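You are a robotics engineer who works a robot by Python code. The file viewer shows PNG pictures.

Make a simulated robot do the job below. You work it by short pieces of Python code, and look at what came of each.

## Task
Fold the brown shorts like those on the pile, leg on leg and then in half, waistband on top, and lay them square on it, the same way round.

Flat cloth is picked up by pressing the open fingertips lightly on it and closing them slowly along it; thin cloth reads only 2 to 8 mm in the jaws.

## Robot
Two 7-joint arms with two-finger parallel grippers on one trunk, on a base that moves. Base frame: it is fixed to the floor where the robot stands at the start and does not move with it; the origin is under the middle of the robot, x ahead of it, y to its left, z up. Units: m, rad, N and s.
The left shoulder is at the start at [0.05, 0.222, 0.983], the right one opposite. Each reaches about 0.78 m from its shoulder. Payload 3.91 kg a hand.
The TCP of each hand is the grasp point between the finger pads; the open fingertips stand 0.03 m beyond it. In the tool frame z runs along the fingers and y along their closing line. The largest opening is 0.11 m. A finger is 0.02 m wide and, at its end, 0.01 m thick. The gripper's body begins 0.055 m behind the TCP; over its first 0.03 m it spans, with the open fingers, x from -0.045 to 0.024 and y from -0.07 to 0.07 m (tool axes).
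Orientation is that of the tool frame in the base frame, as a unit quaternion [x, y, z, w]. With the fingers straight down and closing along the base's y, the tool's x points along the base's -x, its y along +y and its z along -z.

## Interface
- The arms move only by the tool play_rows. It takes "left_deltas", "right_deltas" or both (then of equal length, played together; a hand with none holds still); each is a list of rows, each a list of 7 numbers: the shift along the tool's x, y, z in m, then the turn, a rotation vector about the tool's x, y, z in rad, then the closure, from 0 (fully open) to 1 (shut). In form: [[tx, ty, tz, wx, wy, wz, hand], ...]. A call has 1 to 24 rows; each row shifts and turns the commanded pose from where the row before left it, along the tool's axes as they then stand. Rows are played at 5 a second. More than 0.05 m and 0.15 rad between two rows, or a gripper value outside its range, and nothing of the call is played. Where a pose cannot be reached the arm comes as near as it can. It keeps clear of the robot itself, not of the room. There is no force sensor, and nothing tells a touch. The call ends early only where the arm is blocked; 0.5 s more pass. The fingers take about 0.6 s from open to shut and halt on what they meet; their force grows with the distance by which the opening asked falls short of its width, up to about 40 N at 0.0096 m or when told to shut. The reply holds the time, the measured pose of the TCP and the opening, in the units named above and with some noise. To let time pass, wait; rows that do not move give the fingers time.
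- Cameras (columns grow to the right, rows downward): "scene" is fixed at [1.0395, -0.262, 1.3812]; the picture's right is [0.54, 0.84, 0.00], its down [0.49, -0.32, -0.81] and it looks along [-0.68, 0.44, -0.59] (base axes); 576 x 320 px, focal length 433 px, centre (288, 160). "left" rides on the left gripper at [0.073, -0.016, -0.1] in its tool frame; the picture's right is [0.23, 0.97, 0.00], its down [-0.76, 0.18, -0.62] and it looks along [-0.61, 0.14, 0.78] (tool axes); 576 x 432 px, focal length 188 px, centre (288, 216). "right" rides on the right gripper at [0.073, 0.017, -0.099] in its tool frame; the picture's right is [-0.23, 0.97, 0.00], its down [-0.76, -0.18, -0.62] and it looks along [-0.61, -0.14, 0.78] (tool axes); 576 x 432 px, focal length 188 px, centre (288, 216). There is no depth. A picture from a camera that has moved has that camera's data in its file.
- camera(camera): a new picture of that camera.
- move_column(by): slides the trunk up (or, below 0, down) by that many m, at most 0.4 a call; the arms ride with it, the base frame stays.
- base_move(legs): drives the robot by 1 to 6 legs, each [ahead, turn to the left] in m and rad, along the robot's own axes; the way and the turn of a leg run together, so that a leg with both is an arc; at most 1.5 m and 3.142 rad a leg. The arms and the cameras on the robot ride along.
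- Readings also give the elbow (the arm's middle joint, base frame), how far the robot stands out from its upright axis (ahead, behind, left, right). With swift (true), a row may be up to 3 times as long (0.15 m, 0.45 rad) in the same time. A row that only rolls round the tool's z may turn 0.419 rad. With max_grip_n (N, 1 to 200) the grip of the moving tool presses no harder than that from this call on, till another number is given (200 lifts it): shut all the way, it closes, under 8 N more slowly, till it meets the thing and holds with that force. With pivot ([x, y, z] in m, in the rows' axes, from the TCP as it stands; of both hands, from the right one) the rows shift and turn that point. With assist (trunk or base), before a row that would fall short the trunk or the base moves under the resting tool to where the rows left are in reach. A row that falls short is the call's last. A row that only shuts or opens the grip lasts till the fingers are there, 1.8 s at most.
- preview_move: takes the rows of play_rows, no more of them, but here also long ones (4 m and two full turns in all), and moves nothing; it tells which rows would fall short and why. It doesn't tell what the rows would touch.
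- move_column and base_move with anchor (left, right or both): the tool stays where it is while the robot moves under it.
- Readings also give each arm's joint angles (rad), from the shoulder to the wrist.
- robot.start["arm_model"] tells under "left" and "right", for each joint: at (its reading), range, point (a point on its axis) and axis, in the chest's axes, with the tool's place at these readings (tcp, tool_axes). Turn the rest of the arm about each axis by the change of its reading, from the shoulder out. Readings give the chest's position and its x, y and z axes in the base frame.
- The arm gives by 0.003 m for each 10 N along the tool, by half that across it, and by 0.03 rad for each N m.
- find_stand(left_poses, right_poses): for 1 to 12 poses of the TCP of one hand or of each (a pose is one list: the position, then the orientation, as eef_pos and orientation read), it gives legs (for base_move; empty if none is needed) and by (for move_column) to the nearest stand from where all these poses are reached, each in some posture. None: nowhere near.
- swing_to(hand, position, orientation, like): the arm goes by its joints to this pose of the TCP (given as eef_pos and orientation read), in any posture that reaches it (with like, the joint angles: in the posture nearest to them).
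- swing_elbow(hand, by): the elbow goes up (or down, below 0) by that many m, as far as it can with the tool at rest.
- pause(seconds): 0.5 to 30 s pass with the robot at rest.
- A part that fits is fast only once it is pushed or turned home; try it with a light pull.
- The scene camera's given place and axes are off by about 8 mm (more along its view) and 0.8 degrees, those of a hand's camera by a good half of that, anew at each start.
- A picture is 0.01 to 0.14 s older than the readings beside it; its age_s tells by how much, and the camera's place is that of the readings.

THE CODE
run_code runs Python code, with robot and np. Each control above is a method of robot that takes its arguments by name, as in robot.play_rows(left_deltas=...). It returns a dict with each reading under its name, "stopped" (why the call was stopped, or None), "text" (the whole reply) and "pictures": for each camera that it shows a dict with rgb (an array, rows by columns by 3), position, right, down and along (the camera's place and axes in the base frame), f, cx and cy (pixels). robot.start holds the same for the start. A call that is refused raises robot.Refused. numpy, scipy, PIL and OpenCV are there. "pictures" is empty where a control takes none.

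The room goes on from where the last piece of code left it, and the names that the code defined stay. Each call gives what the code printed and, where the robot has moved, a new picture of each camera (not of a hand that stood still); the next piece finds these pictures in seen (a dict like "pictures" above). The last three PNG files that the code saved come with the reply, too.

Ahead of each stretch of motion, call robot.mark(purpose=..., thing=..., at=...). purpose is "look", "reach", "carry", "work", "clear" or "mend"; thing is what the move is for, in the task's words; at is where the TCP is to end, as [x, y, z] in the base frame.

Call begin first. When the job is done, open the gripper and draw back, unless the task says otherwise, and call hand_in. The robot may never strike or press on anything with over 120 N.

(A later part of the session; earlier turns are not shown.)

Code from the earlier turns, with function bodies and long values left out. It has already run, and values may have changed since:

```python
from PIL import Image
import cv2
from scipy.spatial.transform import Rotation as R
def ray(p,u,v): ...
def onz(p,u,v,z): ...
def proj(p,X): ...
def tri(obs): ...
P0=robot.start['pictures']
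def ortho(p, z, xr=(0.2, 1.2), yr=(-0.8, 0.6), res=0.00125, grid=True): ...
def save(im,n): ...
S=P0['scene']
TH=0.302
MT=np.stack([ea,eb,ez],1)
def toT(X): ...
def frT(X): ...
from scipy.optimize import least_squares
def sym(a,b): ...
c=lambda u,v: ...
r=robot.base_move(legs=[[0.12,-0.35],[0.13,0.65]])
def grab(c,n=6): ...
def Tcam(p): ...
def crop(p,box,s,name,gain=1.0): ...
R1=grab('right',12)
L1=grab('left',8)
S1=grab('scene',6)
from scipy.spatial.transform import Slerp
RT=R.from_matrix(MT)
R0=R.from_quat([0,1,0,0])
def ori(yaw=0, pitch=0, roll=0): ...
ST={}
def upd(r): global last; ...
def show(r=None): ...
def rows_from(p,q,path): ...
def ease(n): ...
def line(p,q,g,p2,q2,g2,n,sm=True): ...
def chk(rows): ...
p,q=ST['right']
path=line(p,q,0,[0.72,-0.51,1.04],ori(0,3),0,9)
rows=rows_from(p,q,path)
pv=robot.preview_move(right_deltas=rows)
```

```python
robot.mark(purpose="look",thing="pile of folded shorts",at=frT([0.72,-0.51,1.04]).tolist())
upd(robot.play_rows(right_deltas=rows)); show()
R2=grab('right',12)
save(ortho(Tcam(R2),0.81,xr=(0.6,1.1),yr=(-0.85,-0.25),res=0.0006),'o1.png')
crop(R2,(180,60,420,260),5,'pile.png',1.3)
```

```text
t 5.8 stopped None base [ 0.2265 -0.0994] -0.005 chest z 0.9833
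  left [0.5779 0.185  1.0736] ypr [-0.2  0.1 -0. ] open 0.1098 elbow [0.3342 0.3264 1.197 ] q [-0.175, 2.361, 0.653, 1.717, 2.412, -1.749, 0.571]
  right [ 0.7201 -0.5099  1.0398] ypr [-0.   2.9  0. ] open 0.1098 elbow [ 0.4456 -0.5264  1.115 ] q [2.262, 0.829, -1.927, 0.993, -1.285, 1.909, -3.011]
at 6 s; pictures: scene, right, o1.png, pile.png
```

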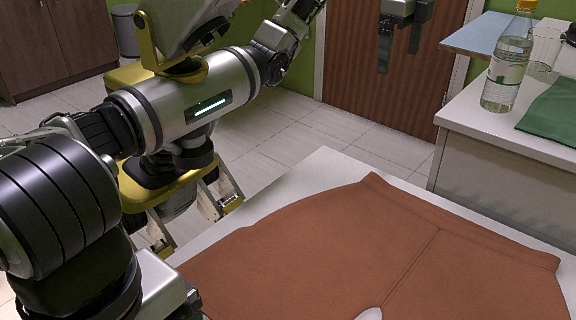

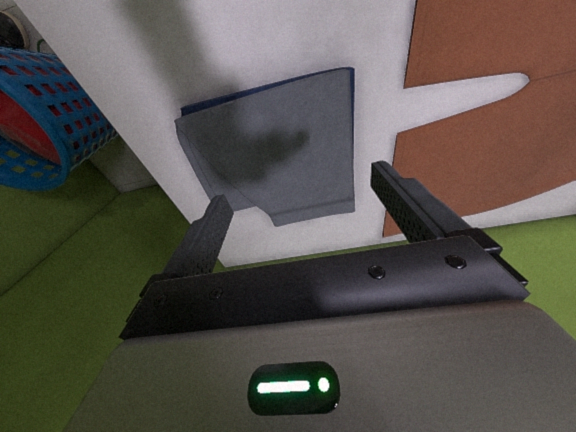

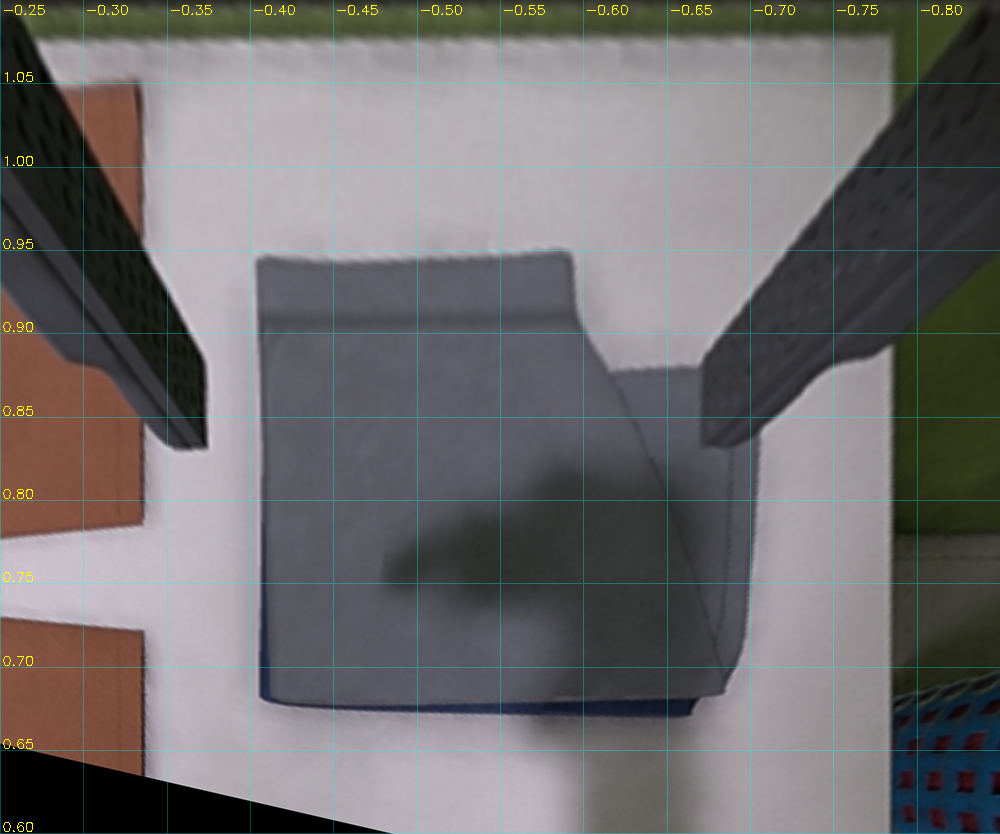

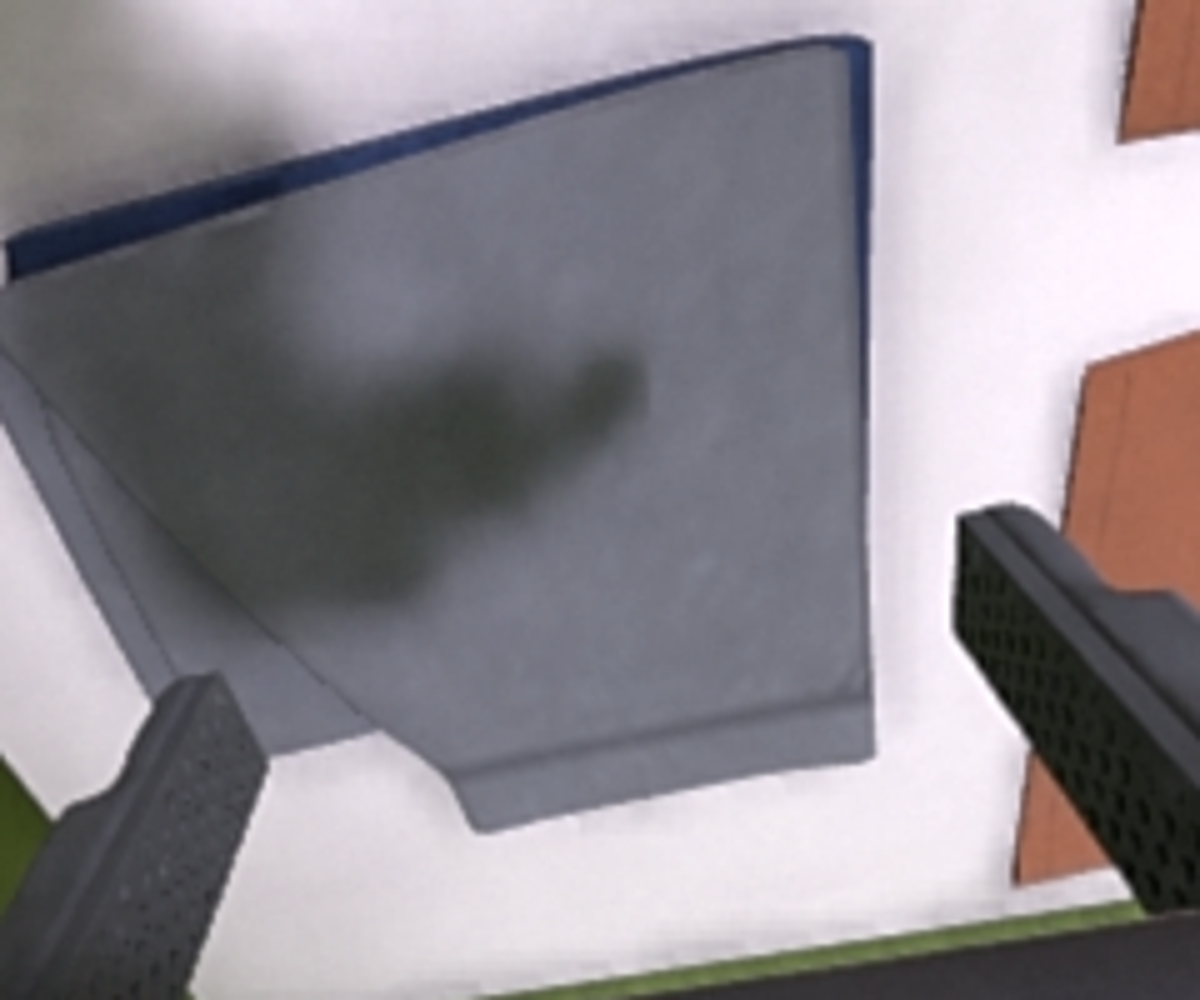

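```python
def tiles(items,name,rad=12,s=10,cols=5,gain=1.3):
    T=[]
    for lab,p,u,v in items:
        u0=int(round(u))-rad;v0=int(round(v))-rad
        im=Image.fromarray(np.clip(p['rgb']*gain,0,255).astype(np.uint8)).crop((u0,v0,u0+2*rad,v0+2*rad)).resize((2*rad*s,2*rad*s),Image.BICUBIC)
        a=np.array(im)
        c=(int((u-u0)*s),int((v-v0)*s))
        cv2.drawMarker(a,c,(0,255,0),cv2.MARKER_CROSS,12,1)
        cv2.putText(a,f'{lab} {u:.1f},{v:.1f}',(2,12),0,0.42,(255,255,0),1)
        a[:,-1]=0;a[-1]=0
        T.append(a)
    while len(T)%cols: T.append(np.zeros_like(T[0]))
    save(np.vstack([np.hstack(T[i:i+cols]) for i in range(0,len(T),cols)]),name)
R0p=P0['right'];L0p=P0['left']
obs={
 'nh_out':[(R0p,277.3,178.3),(R1,195,16),(L0p,48,150),(S1,163,276.5)],
 'nh_in':[(R0p,322,243),(R1,255.3,173.7),(R2,403.5,88.3),(L1,14,133)],
 'fh_in':[(R1,264.3,197.3),(R2,397,133),(L1,36.5,166)],
 'fh_out':[(R2,383.3,236.7)],
 'crotch':[(R0p,382,230),(R1,332,171),(R2,529.5,80),(L1,126,170),(S1,380,307)],
 'nw':[(R0p,504.5,120),(R1,505,23),(L0p,288,188),(L1,271.5,104),(S1,372.5,171)],
 'p_fl':[(R1,254,244.5),(R2,354.7,211.3)],
 'p_nr':[(R1,114,193.5),(R2,178.5,118.5)],
 'b_nr':[(R1,119,185),(R2,181,108.3)],
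 'b_nl':[(R1,218,166),(R2,354,67.5),(R0p,294,246.5)],
}
it=[(k,*o) for k,v in obs.items() for o in v]
tiles(it[:20],'t1.png'); tiles(it[20:],'t2.png')
crop(R2,(190,150,420,240),5,'f.png',2.0)
```

```text
at 6 s; pictures: t1.png, t2.png, f.png
```

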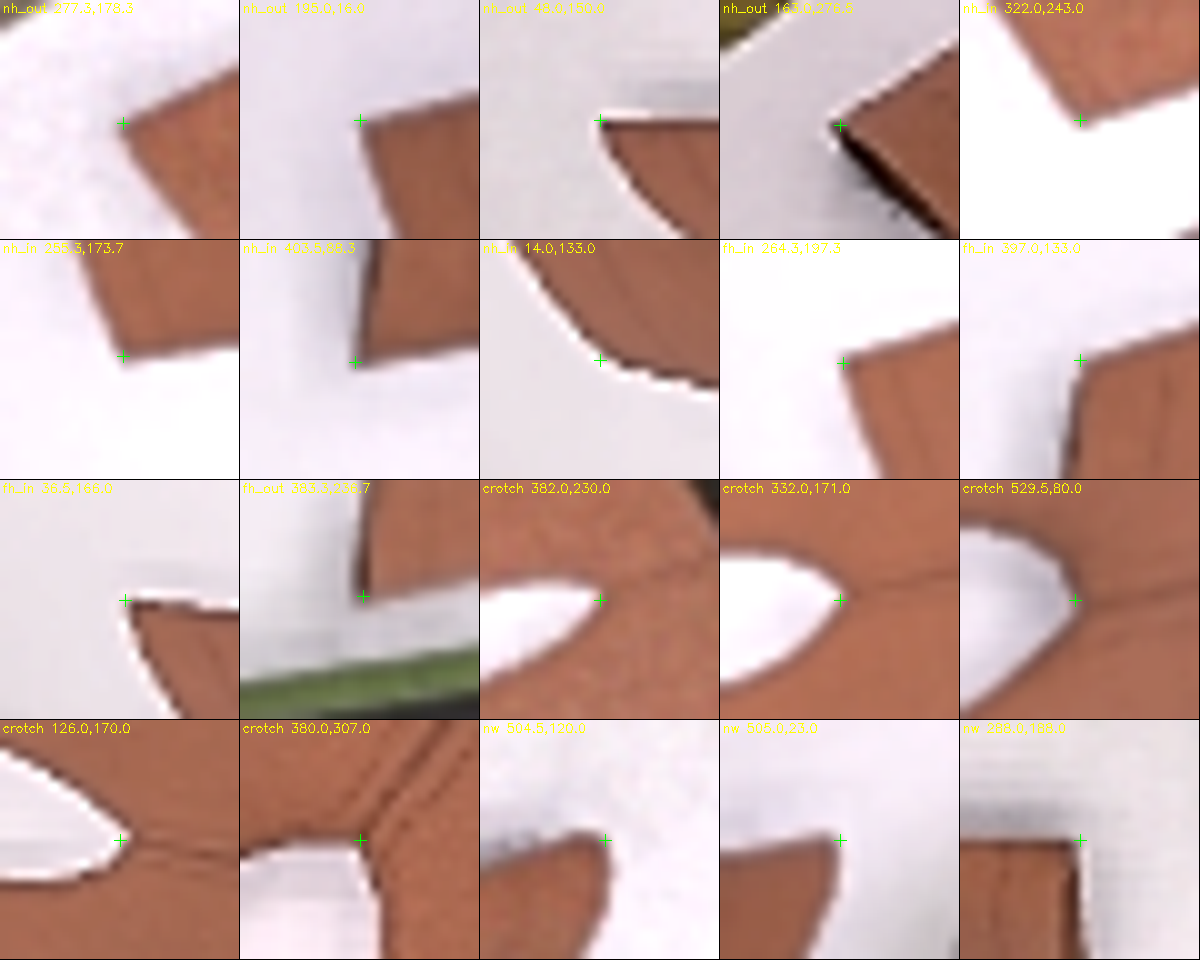

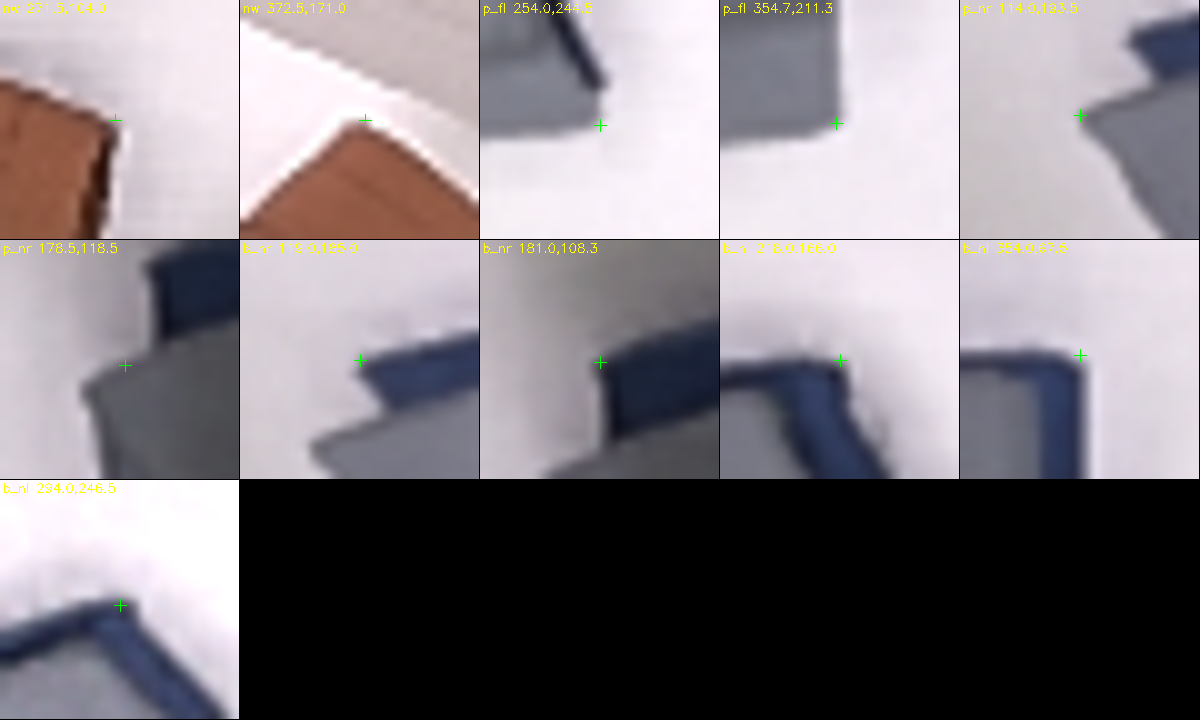

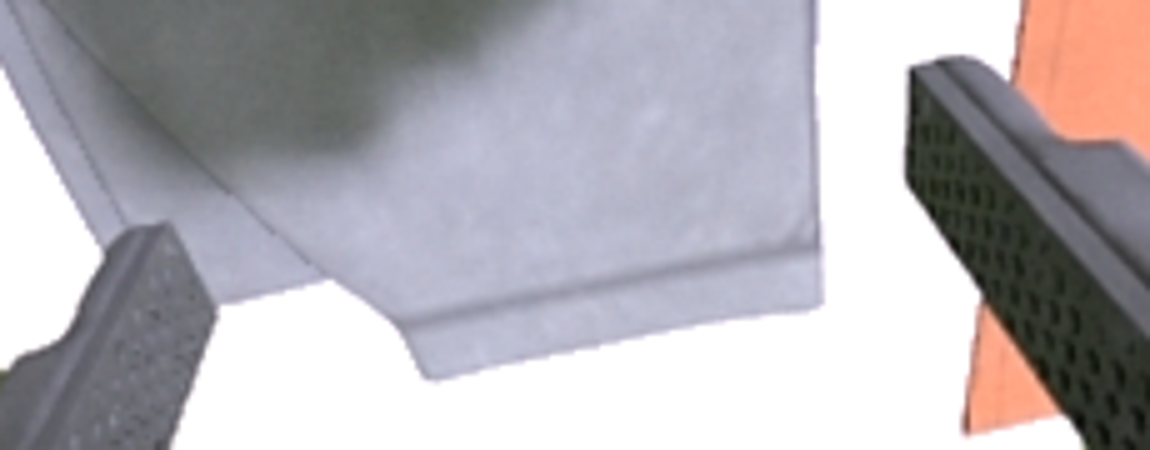

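```python
for p_,c_ in ((R0p,'right'),(R1,'right'),(R2,'right'),(L0p,'left'),(L1,'left'),(S1,'scene')): p_['cam']=c_
obs={
 'nh_out':[(R0p,276.9,178.7),(R1,194.9,16.4),(L0p,47.7,150),(S1,162.2,276.3)],
 'nh_in':[(R0p,322,243.8),(R1,255.1,174.1),(R2,403.8,88.8),(L1,14.2,133.2)],
 'fh_in':[(R1,264.2,197.3),(R2,397.2,133),(L1,36.5,166)],
 'crotch':[(R0p,382.6,229.8),(R1,332.8,170.8),(R2,530,80.5),(L1,127,170),(S1,380,307.3)],
 'nw':[(R0p,504.7,119),(R1,505,22.5),(L0p,287.6,188),(L1,271.6,104.6),(S1,371.8,170.7)],
 'p_fl':[(R1,254.2,244.7),(R2,355,211.7)],
 'p_nr':[(R1,113.8,193.8),(R2,174.3,120.7)],
 'b_nr':[(R1,118.7,185.3),(R2,180.5,108.3)],
 'b_nl':[(R1,218.4,166),(R2,354.2,67.3),(R0p,295,245.7)],
}
def corr(p,x):
    q=dict(p); A=np.stack([p['right'],p['down'],p['along']],1)
    B=A@R.from_rotvec(x[:3]).as_matrix()
    q['right'],q['down'],q['along']=B.T; q['position']=np.array(p['position'])+A@x[3:6]
    return q
cams=['right','left','scene']; keys=list(obs)
X0=np.array([tri(obs[k])[0] for k in keys])
def res(v):
    out=[]
    for i,k in enumerate(keys):
        X=v[18+3*i:21+3*i]
        for p,u,w in obs[k]:
            j=cams.index(p['cam']); out+=list((proj(corr(p,v[6*j:6*j+6]),X)-[u,w])/0.5)
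    for j,(a,b) in enumerate([(0.005,0.003),(0.005,0.003),(0.009,0.006)]):
        out+=list(v[6*j:6*j+3]/a)+list(v[6*j+3:6*j+6]/b)
    z=v[18:].reshape(-1,3)[:5,2]; out+=list((z-z.mean())/0.0015)
    return np.array(out)
sol=least_squares(res,np.r_[np.zeros(18),X0.ravel()])
CAL={c:sol.x[6*j:6*j+6] for j,c in enumerate(cams)}
print(CAL,np.abs(sol.fun).max(),np.sqrt((sol.fun**2).mean()))
sd=np.sqrt(np.diag(np.linalg.inv(sol.jac.T@sol.jac)))
for i,k in enumerate(keys): print(k,toT(sol.x[18+3*i:21+3*i]),toT(X0[i]),sd[18+3*i:21+3*i])
def C(p,c=None): return Tcam(corr(p,CAL[c or p['cam']]))
zc=sol.x[18:].reshape(-1,3)[:5,2].mean(); print(zc)
print('fh_out',onz(C(R2),383.1,237,zc))
# fingertips in the right picture
p,q=ST['right']
for t in [(0.01,0.055,0.03),(-0.01,0.055,0.03),(0.01,-0.055,0.03),(-0.01,-0.055,0.03)]:
    print(t,proj(C(R2),p+q.apply(t)),proj(Tcam(R2),p+q.apply(t)))
print([(190+a/5,150+b/5) for a,b in [(909,67),(906,182),(167,221),(218,314)]])
```

```text
{'right': array([ 0.0048, -0.0053,  0.0027, -0.0049, -0.0011, -0.0013]), 'left': array([-0.0023, -0.0047,  0.0065, -0.0019,  0.0012,  0.0043]), 'scene': array([-0.0093, -0.0039,  0.0015,  0.0039, -0.0061, -0.003 ])} 2.205738461506549 0.7277645198201306
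nh_out [ 0.4417 -0.3274  0.7875] [ 0.4453 -0.3236  0.7905] [0.0018 0.0022 0.0025]
nh_in [ 0.7239 -0.3289  0.785 ] [ 0.7259 -0.3232  0.7888] [0.0017 0.002  0.0024]
fh_in [ 0.7933 -0.3285  0.7843] [ 0.7951 -0.3233  0.7876] [0.0018 0.002  0.0024]
crotch [ 0.7597 -0.1393  0.7838] [ 0.7603 -0.1358  0.7878] [0.0016 0.0019 0.0024]
nw [0.5667 0.1536 0.7893] [0.5657 0.1556 0.7932] [0.0016 0.0016 0.0027]
p_fl [ 0.9443 -0.4091  0.8056] [ 0.9503 -0.4022  0.8062] [0.003  0.0024 0.0036]
p_nr [ 0.6784 -0.6881  0.8115] [ 0.6848 -0.6827  0.8113] [0.0025 0.003  0.0048]
b_nr [ 0.6668 -0.6785  0.7923] [ 0.6732 -0.6732  0.792 ] [0.0023 0.0029 0.0047]
b_nl [ 0.6789 -0.4058  0.791 ] [ 0.6842 -0.4002  0.7931] [0.0017 0.0021 0.0028]
0.7859904590335308
fh_out [ 1.0736 -0.3288  0.786 ]
(0.01, 0.055, 0.03) [368.1096 163.2033] [360.9727 160.5225]
(-0.01, 0.055, 0.03) [367.4297 187.1847] [360.6952 184.8798]
(0.01, -0.055, 0.03) [225.7179 193.4426] [217.8436 190.7467]
(-0.01, -0.055, 0.03) [235.6764 212.8219] [228.407  210.4757]
[(371.8, 163.4), (371.2, 186.4), (223.4, 194.2), (233.6, 212.8)]
at 6 s; pictures: none, as the robot has not moved
```

```python
S2=grab('scene',8); S2['cam']='scene'; S['cam']='scene'
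a=np.array(Image.fromarray(np.clip(S['rgb']*1.5,0,255).astype(np.uint8)).crop((80,50,260,290)).resize((720,960),Image.BICUBIC))
b=np.array(Image.fromarray(np.clip(S2['rgb']*1.5,0,255).astype(np.uint8)).crop((90,50,270,290)).resize((720,960),Image.BICUBIC))
save(np.hstack([a,b]),'robot.png')
for h in ('left','right'):
    pass
Lc=C(L0p);Rc=C(R0p);
print('edge',onz(Lc,299,109.5,0.782),onz(Lc,0,134.5,0.782),onz(Rc,533,16,0.782),onz(Rc,148,235.5,0.782))
save(ortho(C(R0p),0.0,xr=(-0.2,0.8),yr=(-1.1,0.3),res=0.00125),'floor_r.png')
```

```text
edge [0.4092 0.1876 0.782 ] [ 0.4072 -0.402   0.782 ] [0.4128 0.1831 0.782 ] [ 0.4025 -0.7977  0.782 ]
at 6 s; pictures: robot.png, floor_r.png
```

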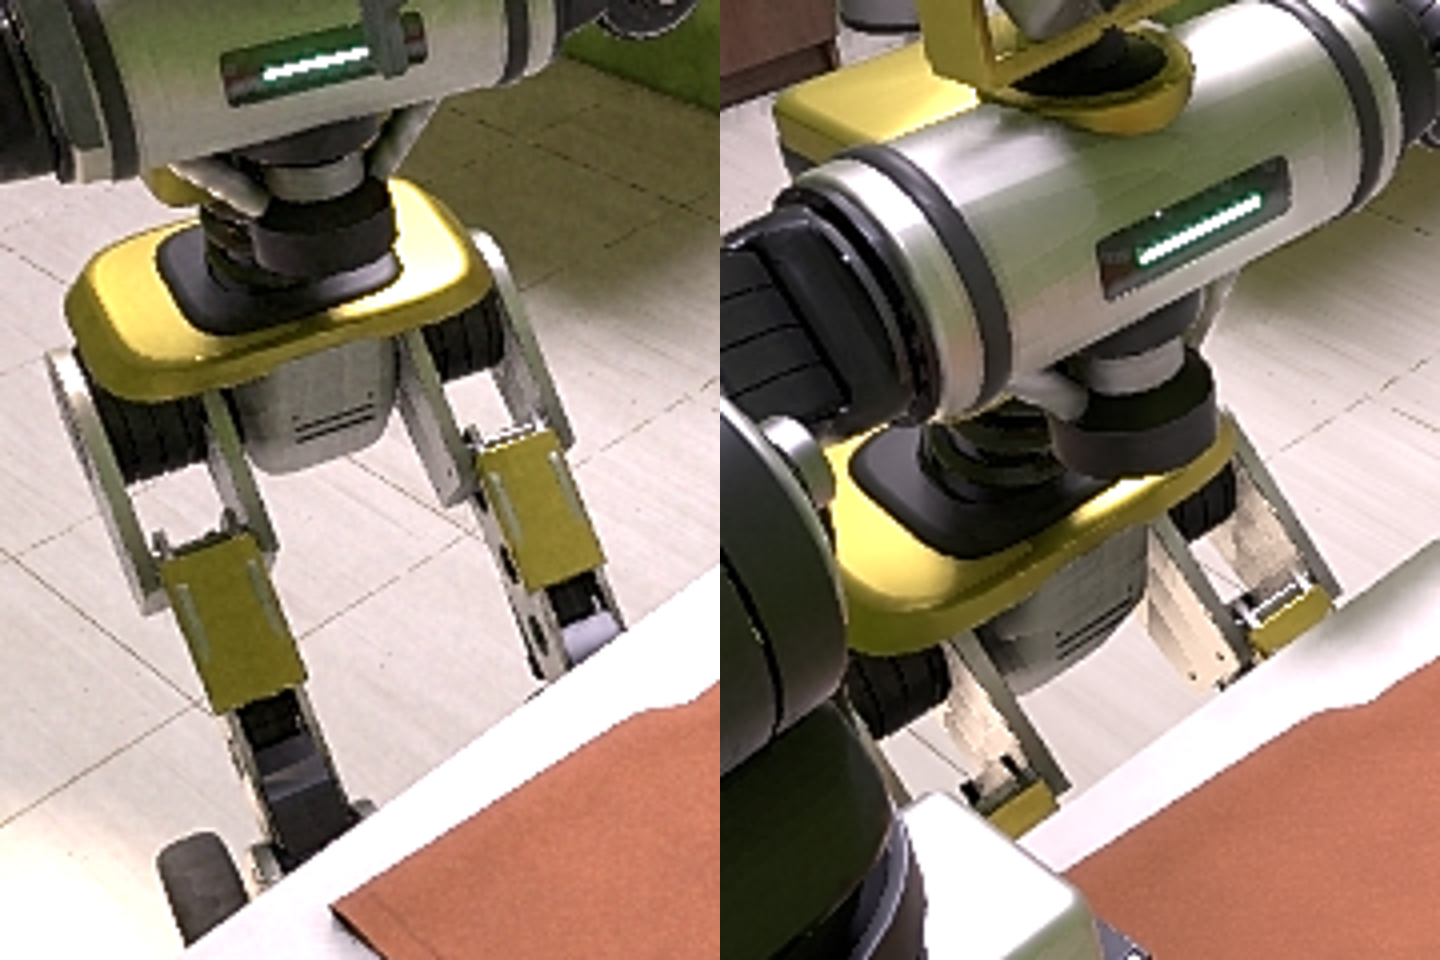

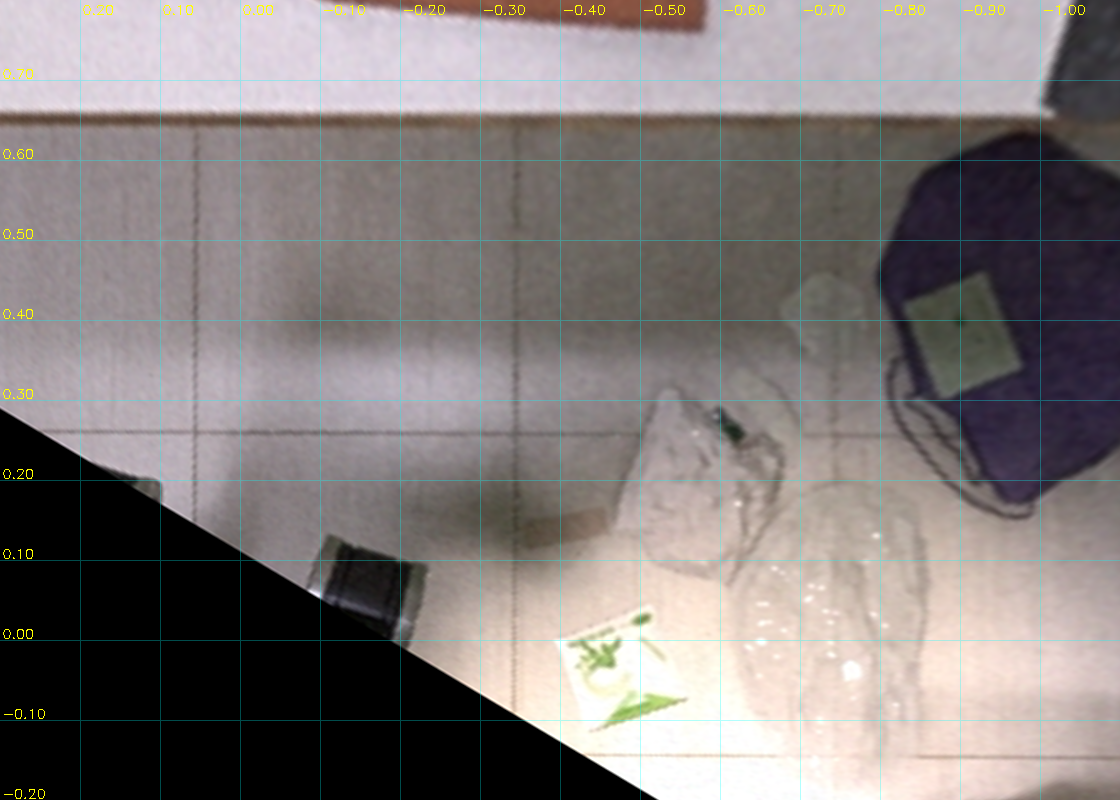

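```python
def inrobot(p,xyh):
    q=dict(p); Rb=R.from_euler('z',xyh[2]).inv()
    q['position']=Rb.apply(np.array(p['position'])-[xyh[0],xyh[1],0])
    for k in ('right','down','along'): q[k]=Rb.apply(p[k])
    return q
A=inrobot(corr(S,CAL['scene']),[0.0,0.0,0.0]); cp=last['chest position']; B=inrobot(corr(S2,CAL['scene']),[cp[0],cp[1],0.2963])
for n,a,b in [('led',(229,107),(387,300)),('band',(254,235),(333,432)),('band2',(258,262),(338,458)),('vent',(296,443),(338,655)),('thighL',(553,431),(600,590)),('bolt',(450,474),(500,657))]:
    print(n,tri([(A,80+a[0]/4,50+a[1]/4),(B,90+b[0]/4,50+b[1]/4)]))
# front of the waist band and of the plate, on the middle plane
for n,a,b in [('bandfront',(358,262),(455,462)),('platefront',(340,338),(400,548))]:
    for P_,o,q in ((A,80,a),(B,90,b)):
        o_,d=ray(P_,o+q[0]/4,50+q[1]/4); print(n,o_+d*(-o_[1]/d[1]))
AM=robot.start['arm_model']
def fk(h,q):
    m=AM[h]; Rm=np.eye(3); t=np.zeros(3); pts=[];axs=[]
    for i in range(7):
        ax=np.array(m['axis'][i]);ax=ax/np.linalg.norm(ax); pt=np.array(m['point'][i])
        pts.append(Rm@pt+t); axs.append(Rm@ax)
        Ri=R.from_rotvec(ax*(q[i]-m['at'][i])).as_matrix()
        t=t+Rm@(pt-Ri@pt); Rm=Rm@Ri
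    return Rm@np.array(m['tcp'])+t,Rm@np.array(m['tool_axes']).T,np.array(pts),np.array(axs)
def ik(h,p,rot,base,q0,wq=0.02,it=80):
    # base=(a,b,psi,chest z) in the table frame
    Rb=R.from_euler('z',base[2]); o=np.array([base[0],base[1],base[3]])
    pl=Rb.inv().apply(np.asarray(p)-o); Rl=(Rb.inv()*rot).as_matrix()
    lo,hi=np.array(AM[h]['range']).T; q=np.array(q0,float)
    def f(q):
        x,M,_,_=fk(h,q)
        return np.r_[(x-pl),0.2*R.from_matrix(M@Rl.T).as_rotvec(),1e-3*(q-q0)]
    s=least_squares(f,np.clip(q,lo+0.031,hi-0.031),bounds=(lo+0.03,hi-0.03),max_nfev=it)
    x,M,pts,_=fk(h,s.x)
    return s.x,np.linalg.norm(s.fun[:6]),Rb.apply(pts)+o
print(ik('right',*ST['right'],(0.2265,-0.0994,-0.005,0.983),np.array(last['right_joint angles'])))
```

```text
led (array([ 0.1102, -0.0591,  0.9663]), [[0.2, -0.8], [-0.1, 1.0]])
band (array([ 0.0116, -0.0401,  0.8331]), [[0.3, -1.1], [-0.2, 1.4]])
band2 (array([ 0.0124, -0.0411,  0.815 ]), [[0.4, -1.5], [-0.2, 1.9]])
vent (array([-0.0481, -0.0314,  0.6253]), [[0.3, -1.0], [-0.2, 1.2]])
thighL (array([0.0011, 0.1499, 0.59  ]), [[-0.1, 0.2], [0.0, -0.1]])
bolt (array([-0.0147,  0.0688,  0.5735]), [[0.1, -0.4], [-0.1, 0.5]])
bandfront [0.0915 0.     0.836 ]
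bandfront [0.0628 0.     0.818 ]
platefront [0.0098 0.     0.7351]
platefront [-0.0043  0.      0.7209]
(array([ 2.1565,  0.8447, -1.7109,  1.0046, -1.4106,  1.9771, -2.972 ]), np.float64(0.001931266048254631), array([[ 0.2757, -0.2574,  0.983 ],
       [ 0.2754, -0.3218,  0.983 ],
       [ 0.3245, -0.3889,  1.0158],
       [ 0.4529, -0.5321,  1.0981],
       [ 0.5361, -0.538 ,  1.1421],
       [ 0.709 , -0.5089,  1.229 ],
       [ 0.7121, -0.5089,  1.1741]]))
at 6 s; pictures: none, as the robot has not moved
```

```python
print('dresser corner',tri([(C(S1),434,117.5),(C(L1),293,207)]))
print('bottle base',tri([(C(S1),497,105),(C(L1),343,258)]))
o,d=ray(C(S1),527,0)
X=tri([(C(S1),497,105),(C(L1),343,258)])[0]; print('top',o+d*np.dot(X[:2]-o[:2],d[:2])/np.dot(d[:2],d[:2]))
qR=np.array(last['right_joint angles']);qL=np.array(last['left_joint angles'])
def test(h,seq,q):
    for name,p,rot,base in seq:
        q,e,pts=ik(h,p,rot,base,q)
        print(h,name,'err %.4f'%e,np.round(q,2),'elbow',np.round(pts[3],2),'d %.3f'%np.linalg.norm(pts[5]-pts[1]))
    return q
B0=(0.2265,-0.0994,-0.005,1.10);B1=(0.35,-0.10,0,1.10);B2=(0.31,-0.10,-0.33,1.10)
test('right',[('pre',[0.55,-0.35,0.9],ori(-8,10),B0),('pick',[0.455,-0.29,0.812],ori(-8,10),B0),('apex',[0.68,-0.27,1.05],ori(-4,15),B0),('apex2',[0.8,-0.27,1.05],ori(-4,15),B1),('rel',[1.04,-0.27,0.83],ori(0,28),B1),
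 ('mid',[1.01,-0.10,0.815],ori(0,32),B1),('lift',[0.98,-0.2,1.08],ori(-20,32),B1),('lift',[0.95,-0.45,1.1],ori(-60,32,20),B1),('over',[0.92,-0.67,1.09],ori(-90,32,0),B2),('over',[0.9,-0.67,1.09],R.from_euler('y',-55,degrees=True)*ori(-90,32,0),B2),('down',[0.68,-0.67,0.85],R.from_euler('y',-45,degrees=True)*ori(-90,32,0),B2)],qR)
test('left',[('pre',[0.57,0.13,0.9],ori(-8,30),B0),('pick',[0.565,0.10,0.812],ori(-8,30),B0),('apex',[0.68,0.07,0.95],ori(-4,25),B0),('apex2',[0.8,0.07,0.95],ori(-4,25),B1),('rel',[0.92,0.07,0.83],ori(0,15),B1),
 ('mid',[0.775,-0.10,0.815],ori(0,32),B1),('lift',[0.76,-0.12,1.08],ori(-20,32),B1),('lift',[0.83,-0.25,1.1],ori(-60,32,20),B1),('over',[0.9,-0.435,1.09],R.from_euler('y',-55,degrees=True)*ori(-90,32,0),B2),('down',[0.68,-0.435,0.85],R.from_euler('y',-45,degrees=True)*ori(-90,32,0),B2)],qL)
```

```text
dresser corner (array([0.6627, 0.2098, 0.9423]), [[2.4, -1.2], [-1.3, -3.2]])
bottle base (array([0.7453, 0.3213, 0.9536]), [[2.0, -1.8], [-1.3, -2.7]])
top [0.7372 0.3196 1.1587]
right pre err 0.0000 [ 1.96  1.23 -2.05  2.42 -1.74  1.36 -1.81] elbow [ 0.38 -0.6   1.14] d 0.243
right pick err 0.0363 [ 1.67  0.84 -2.23  2.48 -2.08  1.24 -1.27] elbow [ 0.48 -0.53  1.11] d 0.227
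right apex err 0.0000 [ 2.06  0.75 -1.73  1.85 -1.42  1.53 -1.99] elbow [ 0.48 -0.51  1.21] d 0.384
right apex2 err 0.0000 [ 2.06  0.76 -1.73  1.87 -1.42  1.54 -1.98] elbow [ 0.6  -0.51  1.21] d 0.380
right rel err 0.0000 [ 1.49  0.24 -1.87  0.71 -1.65  0.88 -2.56] elbow [ 0.69 -0.38  1.07] d 0.563
right mid err 0.0000 [ 1.46 -0.12 -1.95  0.63 -1.81  0.88 -2.18] elbow [ 0.69 -0.27  1.06] d 0.569
right lift err 0.0000 [ 1.99  0.19 -1.84  1.03 -1.64  1.4  -1.96] elbow [ 0.67 -0.36  1.22] d 0.529
right lift err 0.0000 [ 2.09  0.82 -1.88  1.38 -1.78  1.35 -1.65] elbow [ 0.59 -0.53  1.2 ] d 0.478
right over err 0.0797 [ 1.79  0.11 -1.76  0.14 -1.93  1.31 -1.93] elbow [ 0.56 -0.43  1.16] d 0.587
right over err 0.0000 [ 1.73  0.57 -1.59  0.88 -2.24  0.89 -1.06] elbow [ 0.48 -0.55  1.14] d 0.547
right down err 0.0000 [ 1.35  1.23 -1.76  1.8  -2.77  0.9  -0.51] elbow [ 0.3  -0.62  1.07] d 0.395
left pre err 0.0197 [-0.72  2.08  0.46  2.48  1.05 -0.9   1.35] elbow [0.39 0.38 1.2 ] d 0.227
left pick err 0.0000 [-1.12  2.4   0.42  2.48  0.4  -0.95  2.04] elbow [0.49 0.32 1.18] d 0.230
left apex err 0.0000 [-0.91  2.42  0.86  2.1   1.44 -0.98  1.29] elbow [0.47 0.31 1.23] d 0.326
left apex2 err 0.0000 [-0.9   2.42  0.86  2.11  1.44 -0.98  1.29] elbow [0.59 0.31 1.23] d 0.324
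left rel err 0.0650 [-1.12  2.54  0.69  1.68  1.65 -0.63  0.98] elbow [0.63 0.28 1.2 ] d 0.421
left mid err 0.1241 [-1.12  2.54  0.82  2.23  0.89 -0.71  1.87] elbow [0.63 0.28 1.2 ] d 0.293
left lift err 0.0553 [-1.11  2.54  1.57  2.12  1.49 -1.2   1.22] elbow [0.63 0.28 1.21] d 0.321
left lift err 0.1556 [-1.12  2.54  1.46  2.02  1.37 -0.77  0.58] elbow [0.63 0.28 1.21] d 0.345
left over err 0.1886 [-1.12  2.54  1.24  1.77  0.87 -0.47  0.08] elbow [0.7  0.16 1.2 ] d 0.401
left down err 0.2446 [-1.12  2.54  0.95  2.21  0.52 -0.47  0.68] elbow [0.7  0.17 1.2 ] d 0.298
at 6 s; pictures: none, as the robot has not moved
```

```python
B0=(0.105,-0.155,0,1.083);B1=(0.355,-0.155,0,1.083);B2=(0.32,-0.155,-0.25,1.083)
Ry=lambda d:R.from_euler('y',-d,degrees=True)
test('right',[('pre',[0.45,-0.29,0.88],ori(-8,15),B0),('pick',[0.455,-0.29,0.812],ori(-8,15),B0),('apex',[0.635,-0.27,1.03],ori(-4,20),B0),('apex2',[0.885,-0.27,1.03],ori(-4,20),B1),('rel',[1.04,-0.27,0.83],ori(0,28),B1),
 ('mid',[1.01,-0.10,0.815],ori(0,35),B1),('lift',[0.98,-0.2,1.08],ori(-20,35),B1),('lift',[0.93,-0.45,1.1],Ry(20)*ori(-60,35),B1),('over',[0.92,-0.67,1.09],Ry(55)*ori(-90,35),B1),('down',[0.68,-0.67,0.85],Ry(40)*ori(-90,35,0),B1)],qR)
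qL0=np.array([1.9,0.8,-1.7,1.9,1.6,-1.3,1.0])
test('left',[('pre',[0.56,0.10,0.89],ori(-8,30),B0),('pick',[0.56,0.10,0.812],ori(-8,30),B0),('apex',[0.635,0.07,0.91],ori(-4,15),B0),('apex2',[0.885,0.07,0.91],ori(-4,15),B1),('rel',[0.92,0.07,0.83],ori(0,5),B1),
 ('mid',[0.775,-0.10,0.815],ori(0,35),B1),('lift',[0.76,-0.12,1.08],ori(-20,35),B1),('lift',[0.81,-0.25,1.1],Ry(20)*ori(-60,35),B1),('over',[0.92,-0.435,1.09],Ry(55)*ori(-90,35,0),B1),('down',[0.68,-0.435,0.85],Ry(40)*ori(-90,35,0),B1)],qL0)
qp,e,_=ik('left',[0.56,0.10,0.91],ori(-8,30),B0,qL0)
for s in np.linspace(0,1,9):
    x,M,pts,_=fk('left',qL+(qp-qL)*s); o=np.array([B0[0],B0[1],B0[3]])
    print(round(s,2),np.round(x+o,2),np.round(pts[3]+o,2),np.round(pts[5]+o,2),np.round(M[:,2],2))
```

```text
right pre err 0.0000 [ 1.76  0.75 -1.85  2.34 -1.84  1.41 -1.38] elbow [ 0.38 -0.57  1.12] d 0.264
right pick err 0.0000 [ 1.61  0.71 -1.96  2.28 -2.06  1.33 -1.34] elbow [ 0.39 -0.56  1.08] d 0.282
right apex err 0.0000 [ 1.89  0.5  -1.61  1.54 -1.6   1.54 -2.04] elbow [ 0.41 -0.5   1.17] d 0.448
right apex2 err 0.0000 [ 1.89  0.5  -1.61  1.54 -1.6   1.54 -2.04] elbow [ 0.66 -0.5   1.17] d 0.448
right rel err 0.0000 [ 1.48  0.15 -1.75  0.71 -1.79  0.98 -2.46] elbow [ 0.7  -0.4   1.05] d 0.563
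right mid err 0.0000 [ 1.42 -0.28 -1.84  0.46 -1.94  0.93 -2.17] elbow [ 0.68 -0.28  1.03] d 0.579
right lift err 0.0000 [ 1.94  0.05 -1.7   0.93 -1.78  1.5  -1.92] elbow [ 0.68 -0.37  1.19] d 0.541
right lift err 0.0000 [ 2.03  0.7  -1.76  1.56 -2.06  1.65 -1.25] elbow [ 0.62 -0.56  1.19] d 0.445
right over err 0.0000 [ 1.95  1.2  -1.74  1.59 -2.41  1.25 -0.78] elbow [ 0.52 -0.65  1.13] d 0.440
right down err 0.0031 [ 1.67  1.89 -2.1   2.29 -2.83  1.16 -0.53] elbow [ 0.33 -0.66  1.07] d 0.279
left pre err 0.0000 [ 1.74  1.18 -1.87  2.14  1.12 -1.08  0.96] elbow [0.29 0.33 1.1 ] d 0.316
left pick err 0.0000 [ 1.55  1.13 -1.94  2.08  0.89 -0.93  1.07] elbow [0.3  0.33 1.07] d 0.332
left apex err 0.0000 [ 1.71  0.81 -1.73  1.63  1.48 -1.31  0.77] elbow [0.37 0.27 1.11] d 0.431
left apex2 err 0.0000 [ 1.71  0.81 -1.73  1.63  1.48 -1.31  0.77] elbow [0.62 0.27 1.11] d 0.431
left rel err 0.0000 [ 1.55  0.6  -1.75  1.22  1.57 -1.31  0.63] elbow [0.66 0.22 1.07] d 0.502
left mid err 0.0000 [ 1.31  0.48 -1.72  2.09  0.63 -1.52  1.7 ] elbow [0.67 0.19 1.01] d 0.330
left lift err 0.0000 [ 1.75  0.48 -1.19  2.08  1.35 -1.7   1.2 ] elbow [0.67 0.19 1.14] d 0.331
left lift err 0.0000 [ 1.75  0.24 -1.27  1.77  1.19 -1.3   0.44] elbow [0.69 0.12 1.14] d 0.401
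left over err 0.0065 [ 1.81 -0.37 -1.57  0.82  1.13 -0.73 -0.43] elbow [ 0.67 -0.06  1.15] d 0.553
left down err 0.0000 [ 1.35 -0.36 -1.81  1.56  0.47 -1.13  0.44] elbow [ 0.67 -0.06  1.02] d 0.445
0.0 [0.45 0.13 1.17] [0.21 0.27 1.3 ] [0.45 0.13 1.36] [ 0. -0. -1.]
0.12 [0.45 0.21 1.15] [0.16 0.3  1.27] [0.43 0.21 1.34] [ 0.12 -0.   -0.99]
0.25 [0.44 0.28 1.11] [0.13 0.33 1.22] [0.41 0.28 1.29] [ 0.19 -0.02 -0.98]
0.38 [0.44 0.3  1.05] [0.12 0.35 1.17] [0.4  0.31 1.24] [ 0.24 -0.05 -0.97]
0.5 [0.46 0.29 0.99] [0.13 0.36 1.13] [0.41 0.31 1.18] [ 0.27 -0.08 -0.96]
0.62 [0.49 0.26 0.95] [0.16 0.37 1.09] [0.43 0.28 1.13] [ 0.31 -0.11 -0.95]
0.75 [0.52 0.2  0.92] [0.2  0.36 1.08] [0.46 0.23 1.1 ] [ 0.35 -0.12 -0.93]
0.88 [0.55 0.15 0.91] [0.25 0.35 1.08] [0.47 0.17 1.08] [ 0.42 -0.1  -0.9 ]
1.0 [0.56 0.1  0.91] [0.28 0.34 1.1 ] [0.47 0.11 1.07] [ 0.5  -0.07 -0.87]
at 6 s; pictures: none, as the robot has not moved
```

```python
crop(S2,(420,0,576,180),6,'d1.png',1.0)
crop(L1,(270,180,390,280),8,'d2.png',1.3)
crop(L0p,(290,230,370,290),8,'d3.png',1.3)
```

```text
at 6 s; pictures: d1.png, d2.png, d3.png
```

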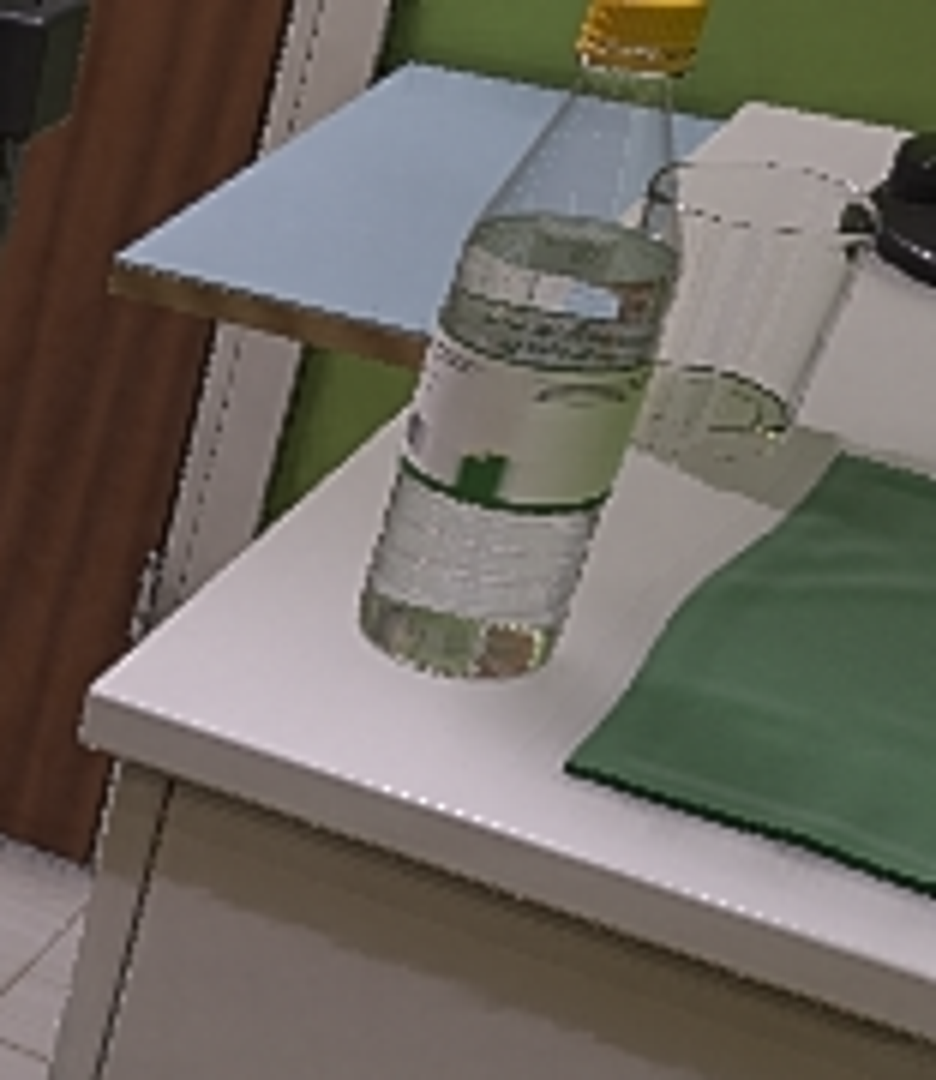

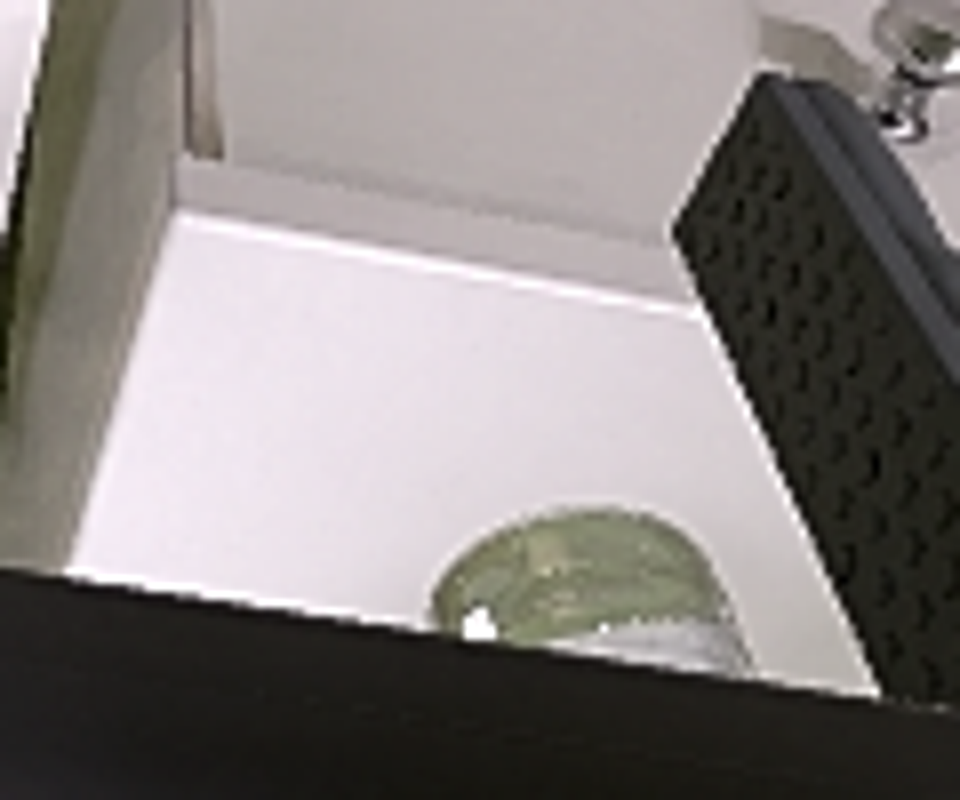

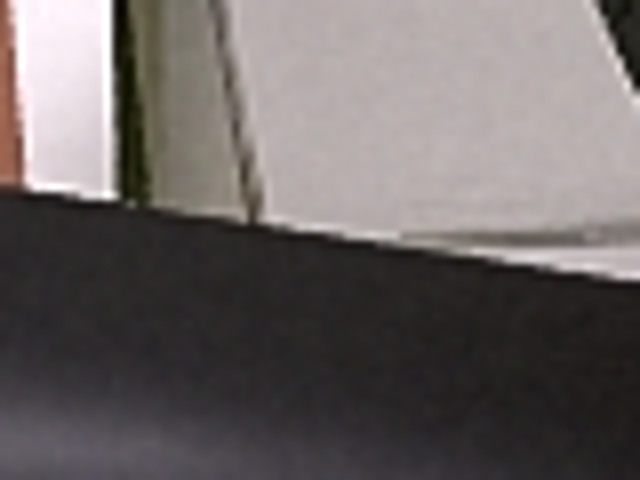

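```python
Xd,e=tri([(C(S2),420+88/6,690/6),(C(L1),270+177/8,180+208/8)]);print(Xd,e)
z=Xd[2]
print([onz(C(S2),420+u/6,v/6,z) for u,v in [(362,625),(480,680),(555,655)]])
print([onz(C(L1),270+u/8,180+v/8,z) for u,v in [(432,612),(590,508),(710,585)]])
print(tri([(C(S2),420+460/6,630/6),(C(L1),270+575/8,180+605/8)]))
```

```text
[0.6611 0.209  0.9463] [[1.2, -0.6], [-0.7, -1.6]]
[array([0.7142, 0.3069, 0.9463]), array([0.7582, 0.2946, 0.9463]), array([0.7721, 0.3278, 0.9463])]
[array([0.7635, 0.2955, 0.9463]), array([0.7225, 0.3174, 0.9463]), array([0.7406, 0.3545, 0.9463])]
(array([0.7439, 0.32  , 0.9519]), [[1.2, -1.1], [-0.8, -1.6]])
at 6 s; pictures: none, as the robot has not moved
```

```python
robot.mark(purpose="reach",thing="near leg of the brown shorts",at=frT([0.455,-0.29,0.812]).tolist())
upd(robot.base_move(legs=[[-0.02,0.58],[-0.095,0.0],[-0.02,-0.575]])); show()
upd(robot.move_column(by=0.10,anchor="both")); show()
```

```text
t 10.2 stopped None base [ 0.112  -0.1577] 0.0 chest z 0.9834
  left [0.4604 0.1227 1.0737] ypr [-0.2  0.1 -0. ] open 0.1098 elbow [0.2171 0.2633 1.198 ] q [-0.173, 2.363, 0.653, 1.717, 2.412, -1.749, 0.571]
  right [ 0.6035 -0.5718  1.0399] ypr [-0.   2.9 -0.1] open 0.1098 elbow [ 0.3298 -0.5887  1.115 ] q [2.264, 0.831, -1.925, 0.997, -1.286, 1.909, -3.009]
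t 12.5 stopped None base [ 0.1119 -0.1577] -0.001 chest z 1.0839
  left [0.4605 0.1227 1.073 ] ypr [-0.2  0.1 -0. ] open 0.1098 elbow [0.2242 0.2894 1.268 ] q [-0.232, 2.243, 0.55, 1.991, 2.26, -1.508, 0.667]
  right [ 0.6032 -0.5723  1.0392] ypr [-0.   2.9 -0.1] open 0.1098 elbow [ 0.3146 -0.6207  1.174 ] q [2.138, 0.99, -1.965, 1.271, -1.323, 1.698, -2.904]
at 12 s; pictures: scene, right, left
```

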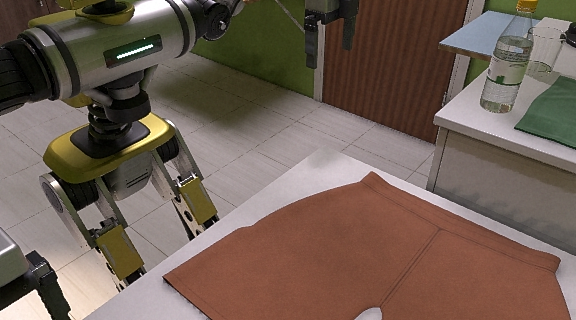

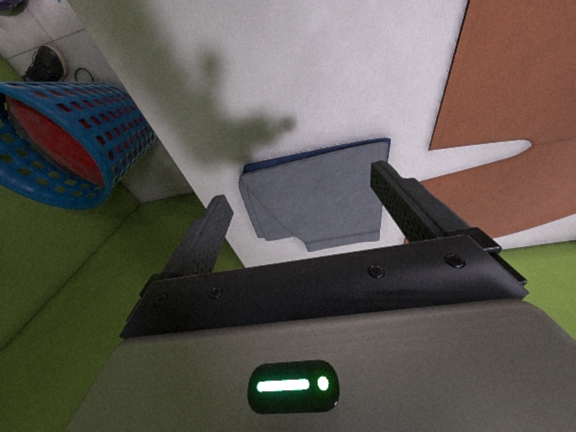

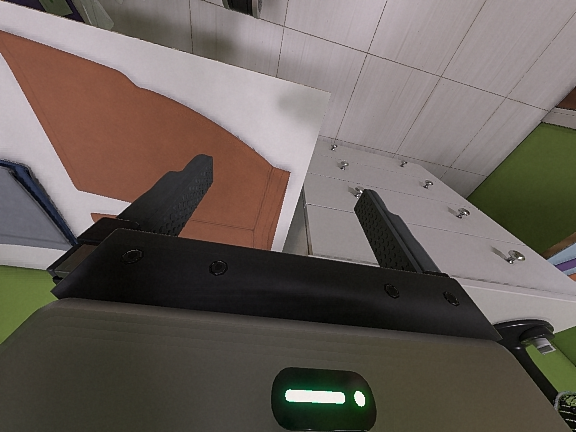

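```python
L3=grab('left',8);L3['cam']='left';R3=grab('right',8);R3['cam']='right'
def base():
    x,y,hd=last['robot x, y, heading']; t=toT([x,y,0]); return (t[0],t[1],hd-TH,last['chest position'][2])
def ike(h,p,rot,b,q0,ez_):
    Rb=R.from_euler('z',b[2]); o=np.array([b[0],b[1],b[3]])
    pl=Rb.inv().apply(np.asarray(p)-o); Rl=(Rb.inv()*rot).as_matrix(); lo,hi=np.array(AM[h]['range']).T
    def f(q):
        x,M,pts,_=fk(h,q)
        return np.r_[(x-pl),0.2*R.from_matrix(M@Rl.T).as_rotvec(),0.03*(pts[3][2]+o[2]-ez_)]
    s=least_squares(f,np.clip(q0,lo+0.031,hi-0.031),bounds=(lo+0.03,hi-0.03))
    return s.x,np.linalg.norm(s.fun[:6]),Rb.apply(fk(h,s.x)[2])+o
qL=np.array(last['left_joint angles'])
for ez_ in (1.10,1.15,1.20,1.24):
    qp,e,pts=ike('left',[0.555,0.10,0.89],ori(0,30),base(),qL0,ez_); print(ez_,np.round(qp,2),round(e,4),np.round(pts[3],2))
    for P_,rot,b in [([0.56,0.10,0.812],ori(0,30),base()),([0.885,0.07,0.90],ori(0,15),B1),([0.92,0.07,0.83],ori(0,5),B1)]:
        qq,e,pts=ike('left',P_,rot,b,qp,ez_-0.02); print('    ',np.round(qq,2),round(e,4),np.round(pts[3],2))
qp,e,pts=ike('left',[0.555,0.10,0.89],ori(0,30),base(),qL0,1.18)
b=base();o=np.array([b[0],b[1],b[3]])
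for s in np.linspace(0,1,9):
    x,M,pts,_=fk('left',qL+(qp-qL)*s)
    print(round(s,2),np.round(x+o,2),np.round(pts[3]+o,2),np.round(pts[5]+o,2),np.round(M[:,2],2))
save(ortho(C(L3),0.786,xr=(0.38,0.8),yr=(-0.4,0.25),res=0.0006),'o1.png')
```

```text
1.1 [ 1.74  1.18 -1.87  2.2   1.05 -1.17  1.16] 0.0 [0.29 0.33 1.1 ]
     [ 1.6   1.11 -2.    2.11  0.83 -1.    1.29] 0.0 [0.31 0.32 1.08]
     [ 1.56  0.8  -1.55  1.63  1.37 -1.41  0.84] 0.0 [0.63 0.27 1.08]
     [ 1.58  0.59 -1.81  1.22  1.6  -1.28  0.63] 0.0 [0.66 0.22 1.08]
1.15 [ 2.11  1.08 -2.3   2.2   1.1  -1.    1.25] 0.0 [0.3  0.32 1.15]
     [ 1.92  0.99 -2.4   2.11  0.83 -0.85  1.46] 0.0 [0.33 0.31 1.13]
     [ 1.81  0.78 -1.91  1.63  1.53 -1.22  0.86] 0.0 [0.63 0.26 1.13]
     [ 1.79  0.51 -2.22  1.22  1.91 -1.08  0.59] 0.0 [0.67 0.2  1.13]
1.2 [ 2.29  0.98 -2.54  2.2   1.12 -0.87  1.33] 0.0 [0.31 0.31 1.19]
     [ 2.02  0.92 -2.54  2.11  0.82 -0.78  1.54] 0.0 [0.34 0.29 1.15]
     [ 2.04  0.68 -2.25  1.63  1.72 -1.02  0.85] 0.0 [0.63 0.24 1.18]
     [ 1.93  0.38 -2.54  1.22  2.23 -0.92  0.49] 0.0 [0.67 0.17 1.17]
1.24 [ 2.29  0.98 -2.54  2.2   1.12 -0.87  1.33] 0.0001 [0.31 0.3  1.19]
     [ 2.02  0.92 -2.54  2.11  0.82 -0.78  1.54] 0.0001 [0.34 0.29 1.15]
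     [ 2.19  0.55 -2.51  1.63  1.92 -0.84  0.79] 0.0 [0.63 0.21 1.22]
     [ 1.93  0.38 -2.54  1.22  2.22 -0.92  0.49] 0.0 [0.67 0.17 1.17]
0.0 [0.46 0.13 1.07] [0.22 0.29 1.27] [0.46 0.13 1.26] [ 0.  0. -1.]
0.12 [0.46 0.2  1.05] [0.17 0.32 1.23] [0.43 0.21 1.24] [ 0.13 -0.04 -0.99]
0.25 [0.46 0.24 1.01] [0.14 0.34 1.19] [0.42 0.26 1.2 ] [ 0.21 -0.1  -0.97]
0.38 [0.47 0.24 0.96] [0.14 0.36 1.13] [0.42 0.27 1.14] [ 0.27 -0.17 -0.95]
0.5 [0.49 0.2  0.92] [0.17 0.36 1.09] [0.43 0.25 1.1 ] [ 0.3  -0.24 -0.92]
0.62 [0.51 0.15 0.9 ] [0.21 0.36 1.08] [0.45 0.2  1.07] [ 0.33 -0.26 -0.91]
0.75 [0.53 0.1  0.89] [0.26 0.35 1.09] [0.46 0.15 1.06] [ 0.36 -0.23 -0.9 ]
0.88 [0.54 0.08 0.88] [0.29 0.33 1.12] [0.46 0.11 1.05] [ 0.42 -0.14 -0.9 ]
1.0 [0.55 0.1  0.89] [0.3  0.31 1.18] [0.46 0.1  1.05] [ 0.5   0.   -0.87]
at 12 s; pictures: o1.png
```

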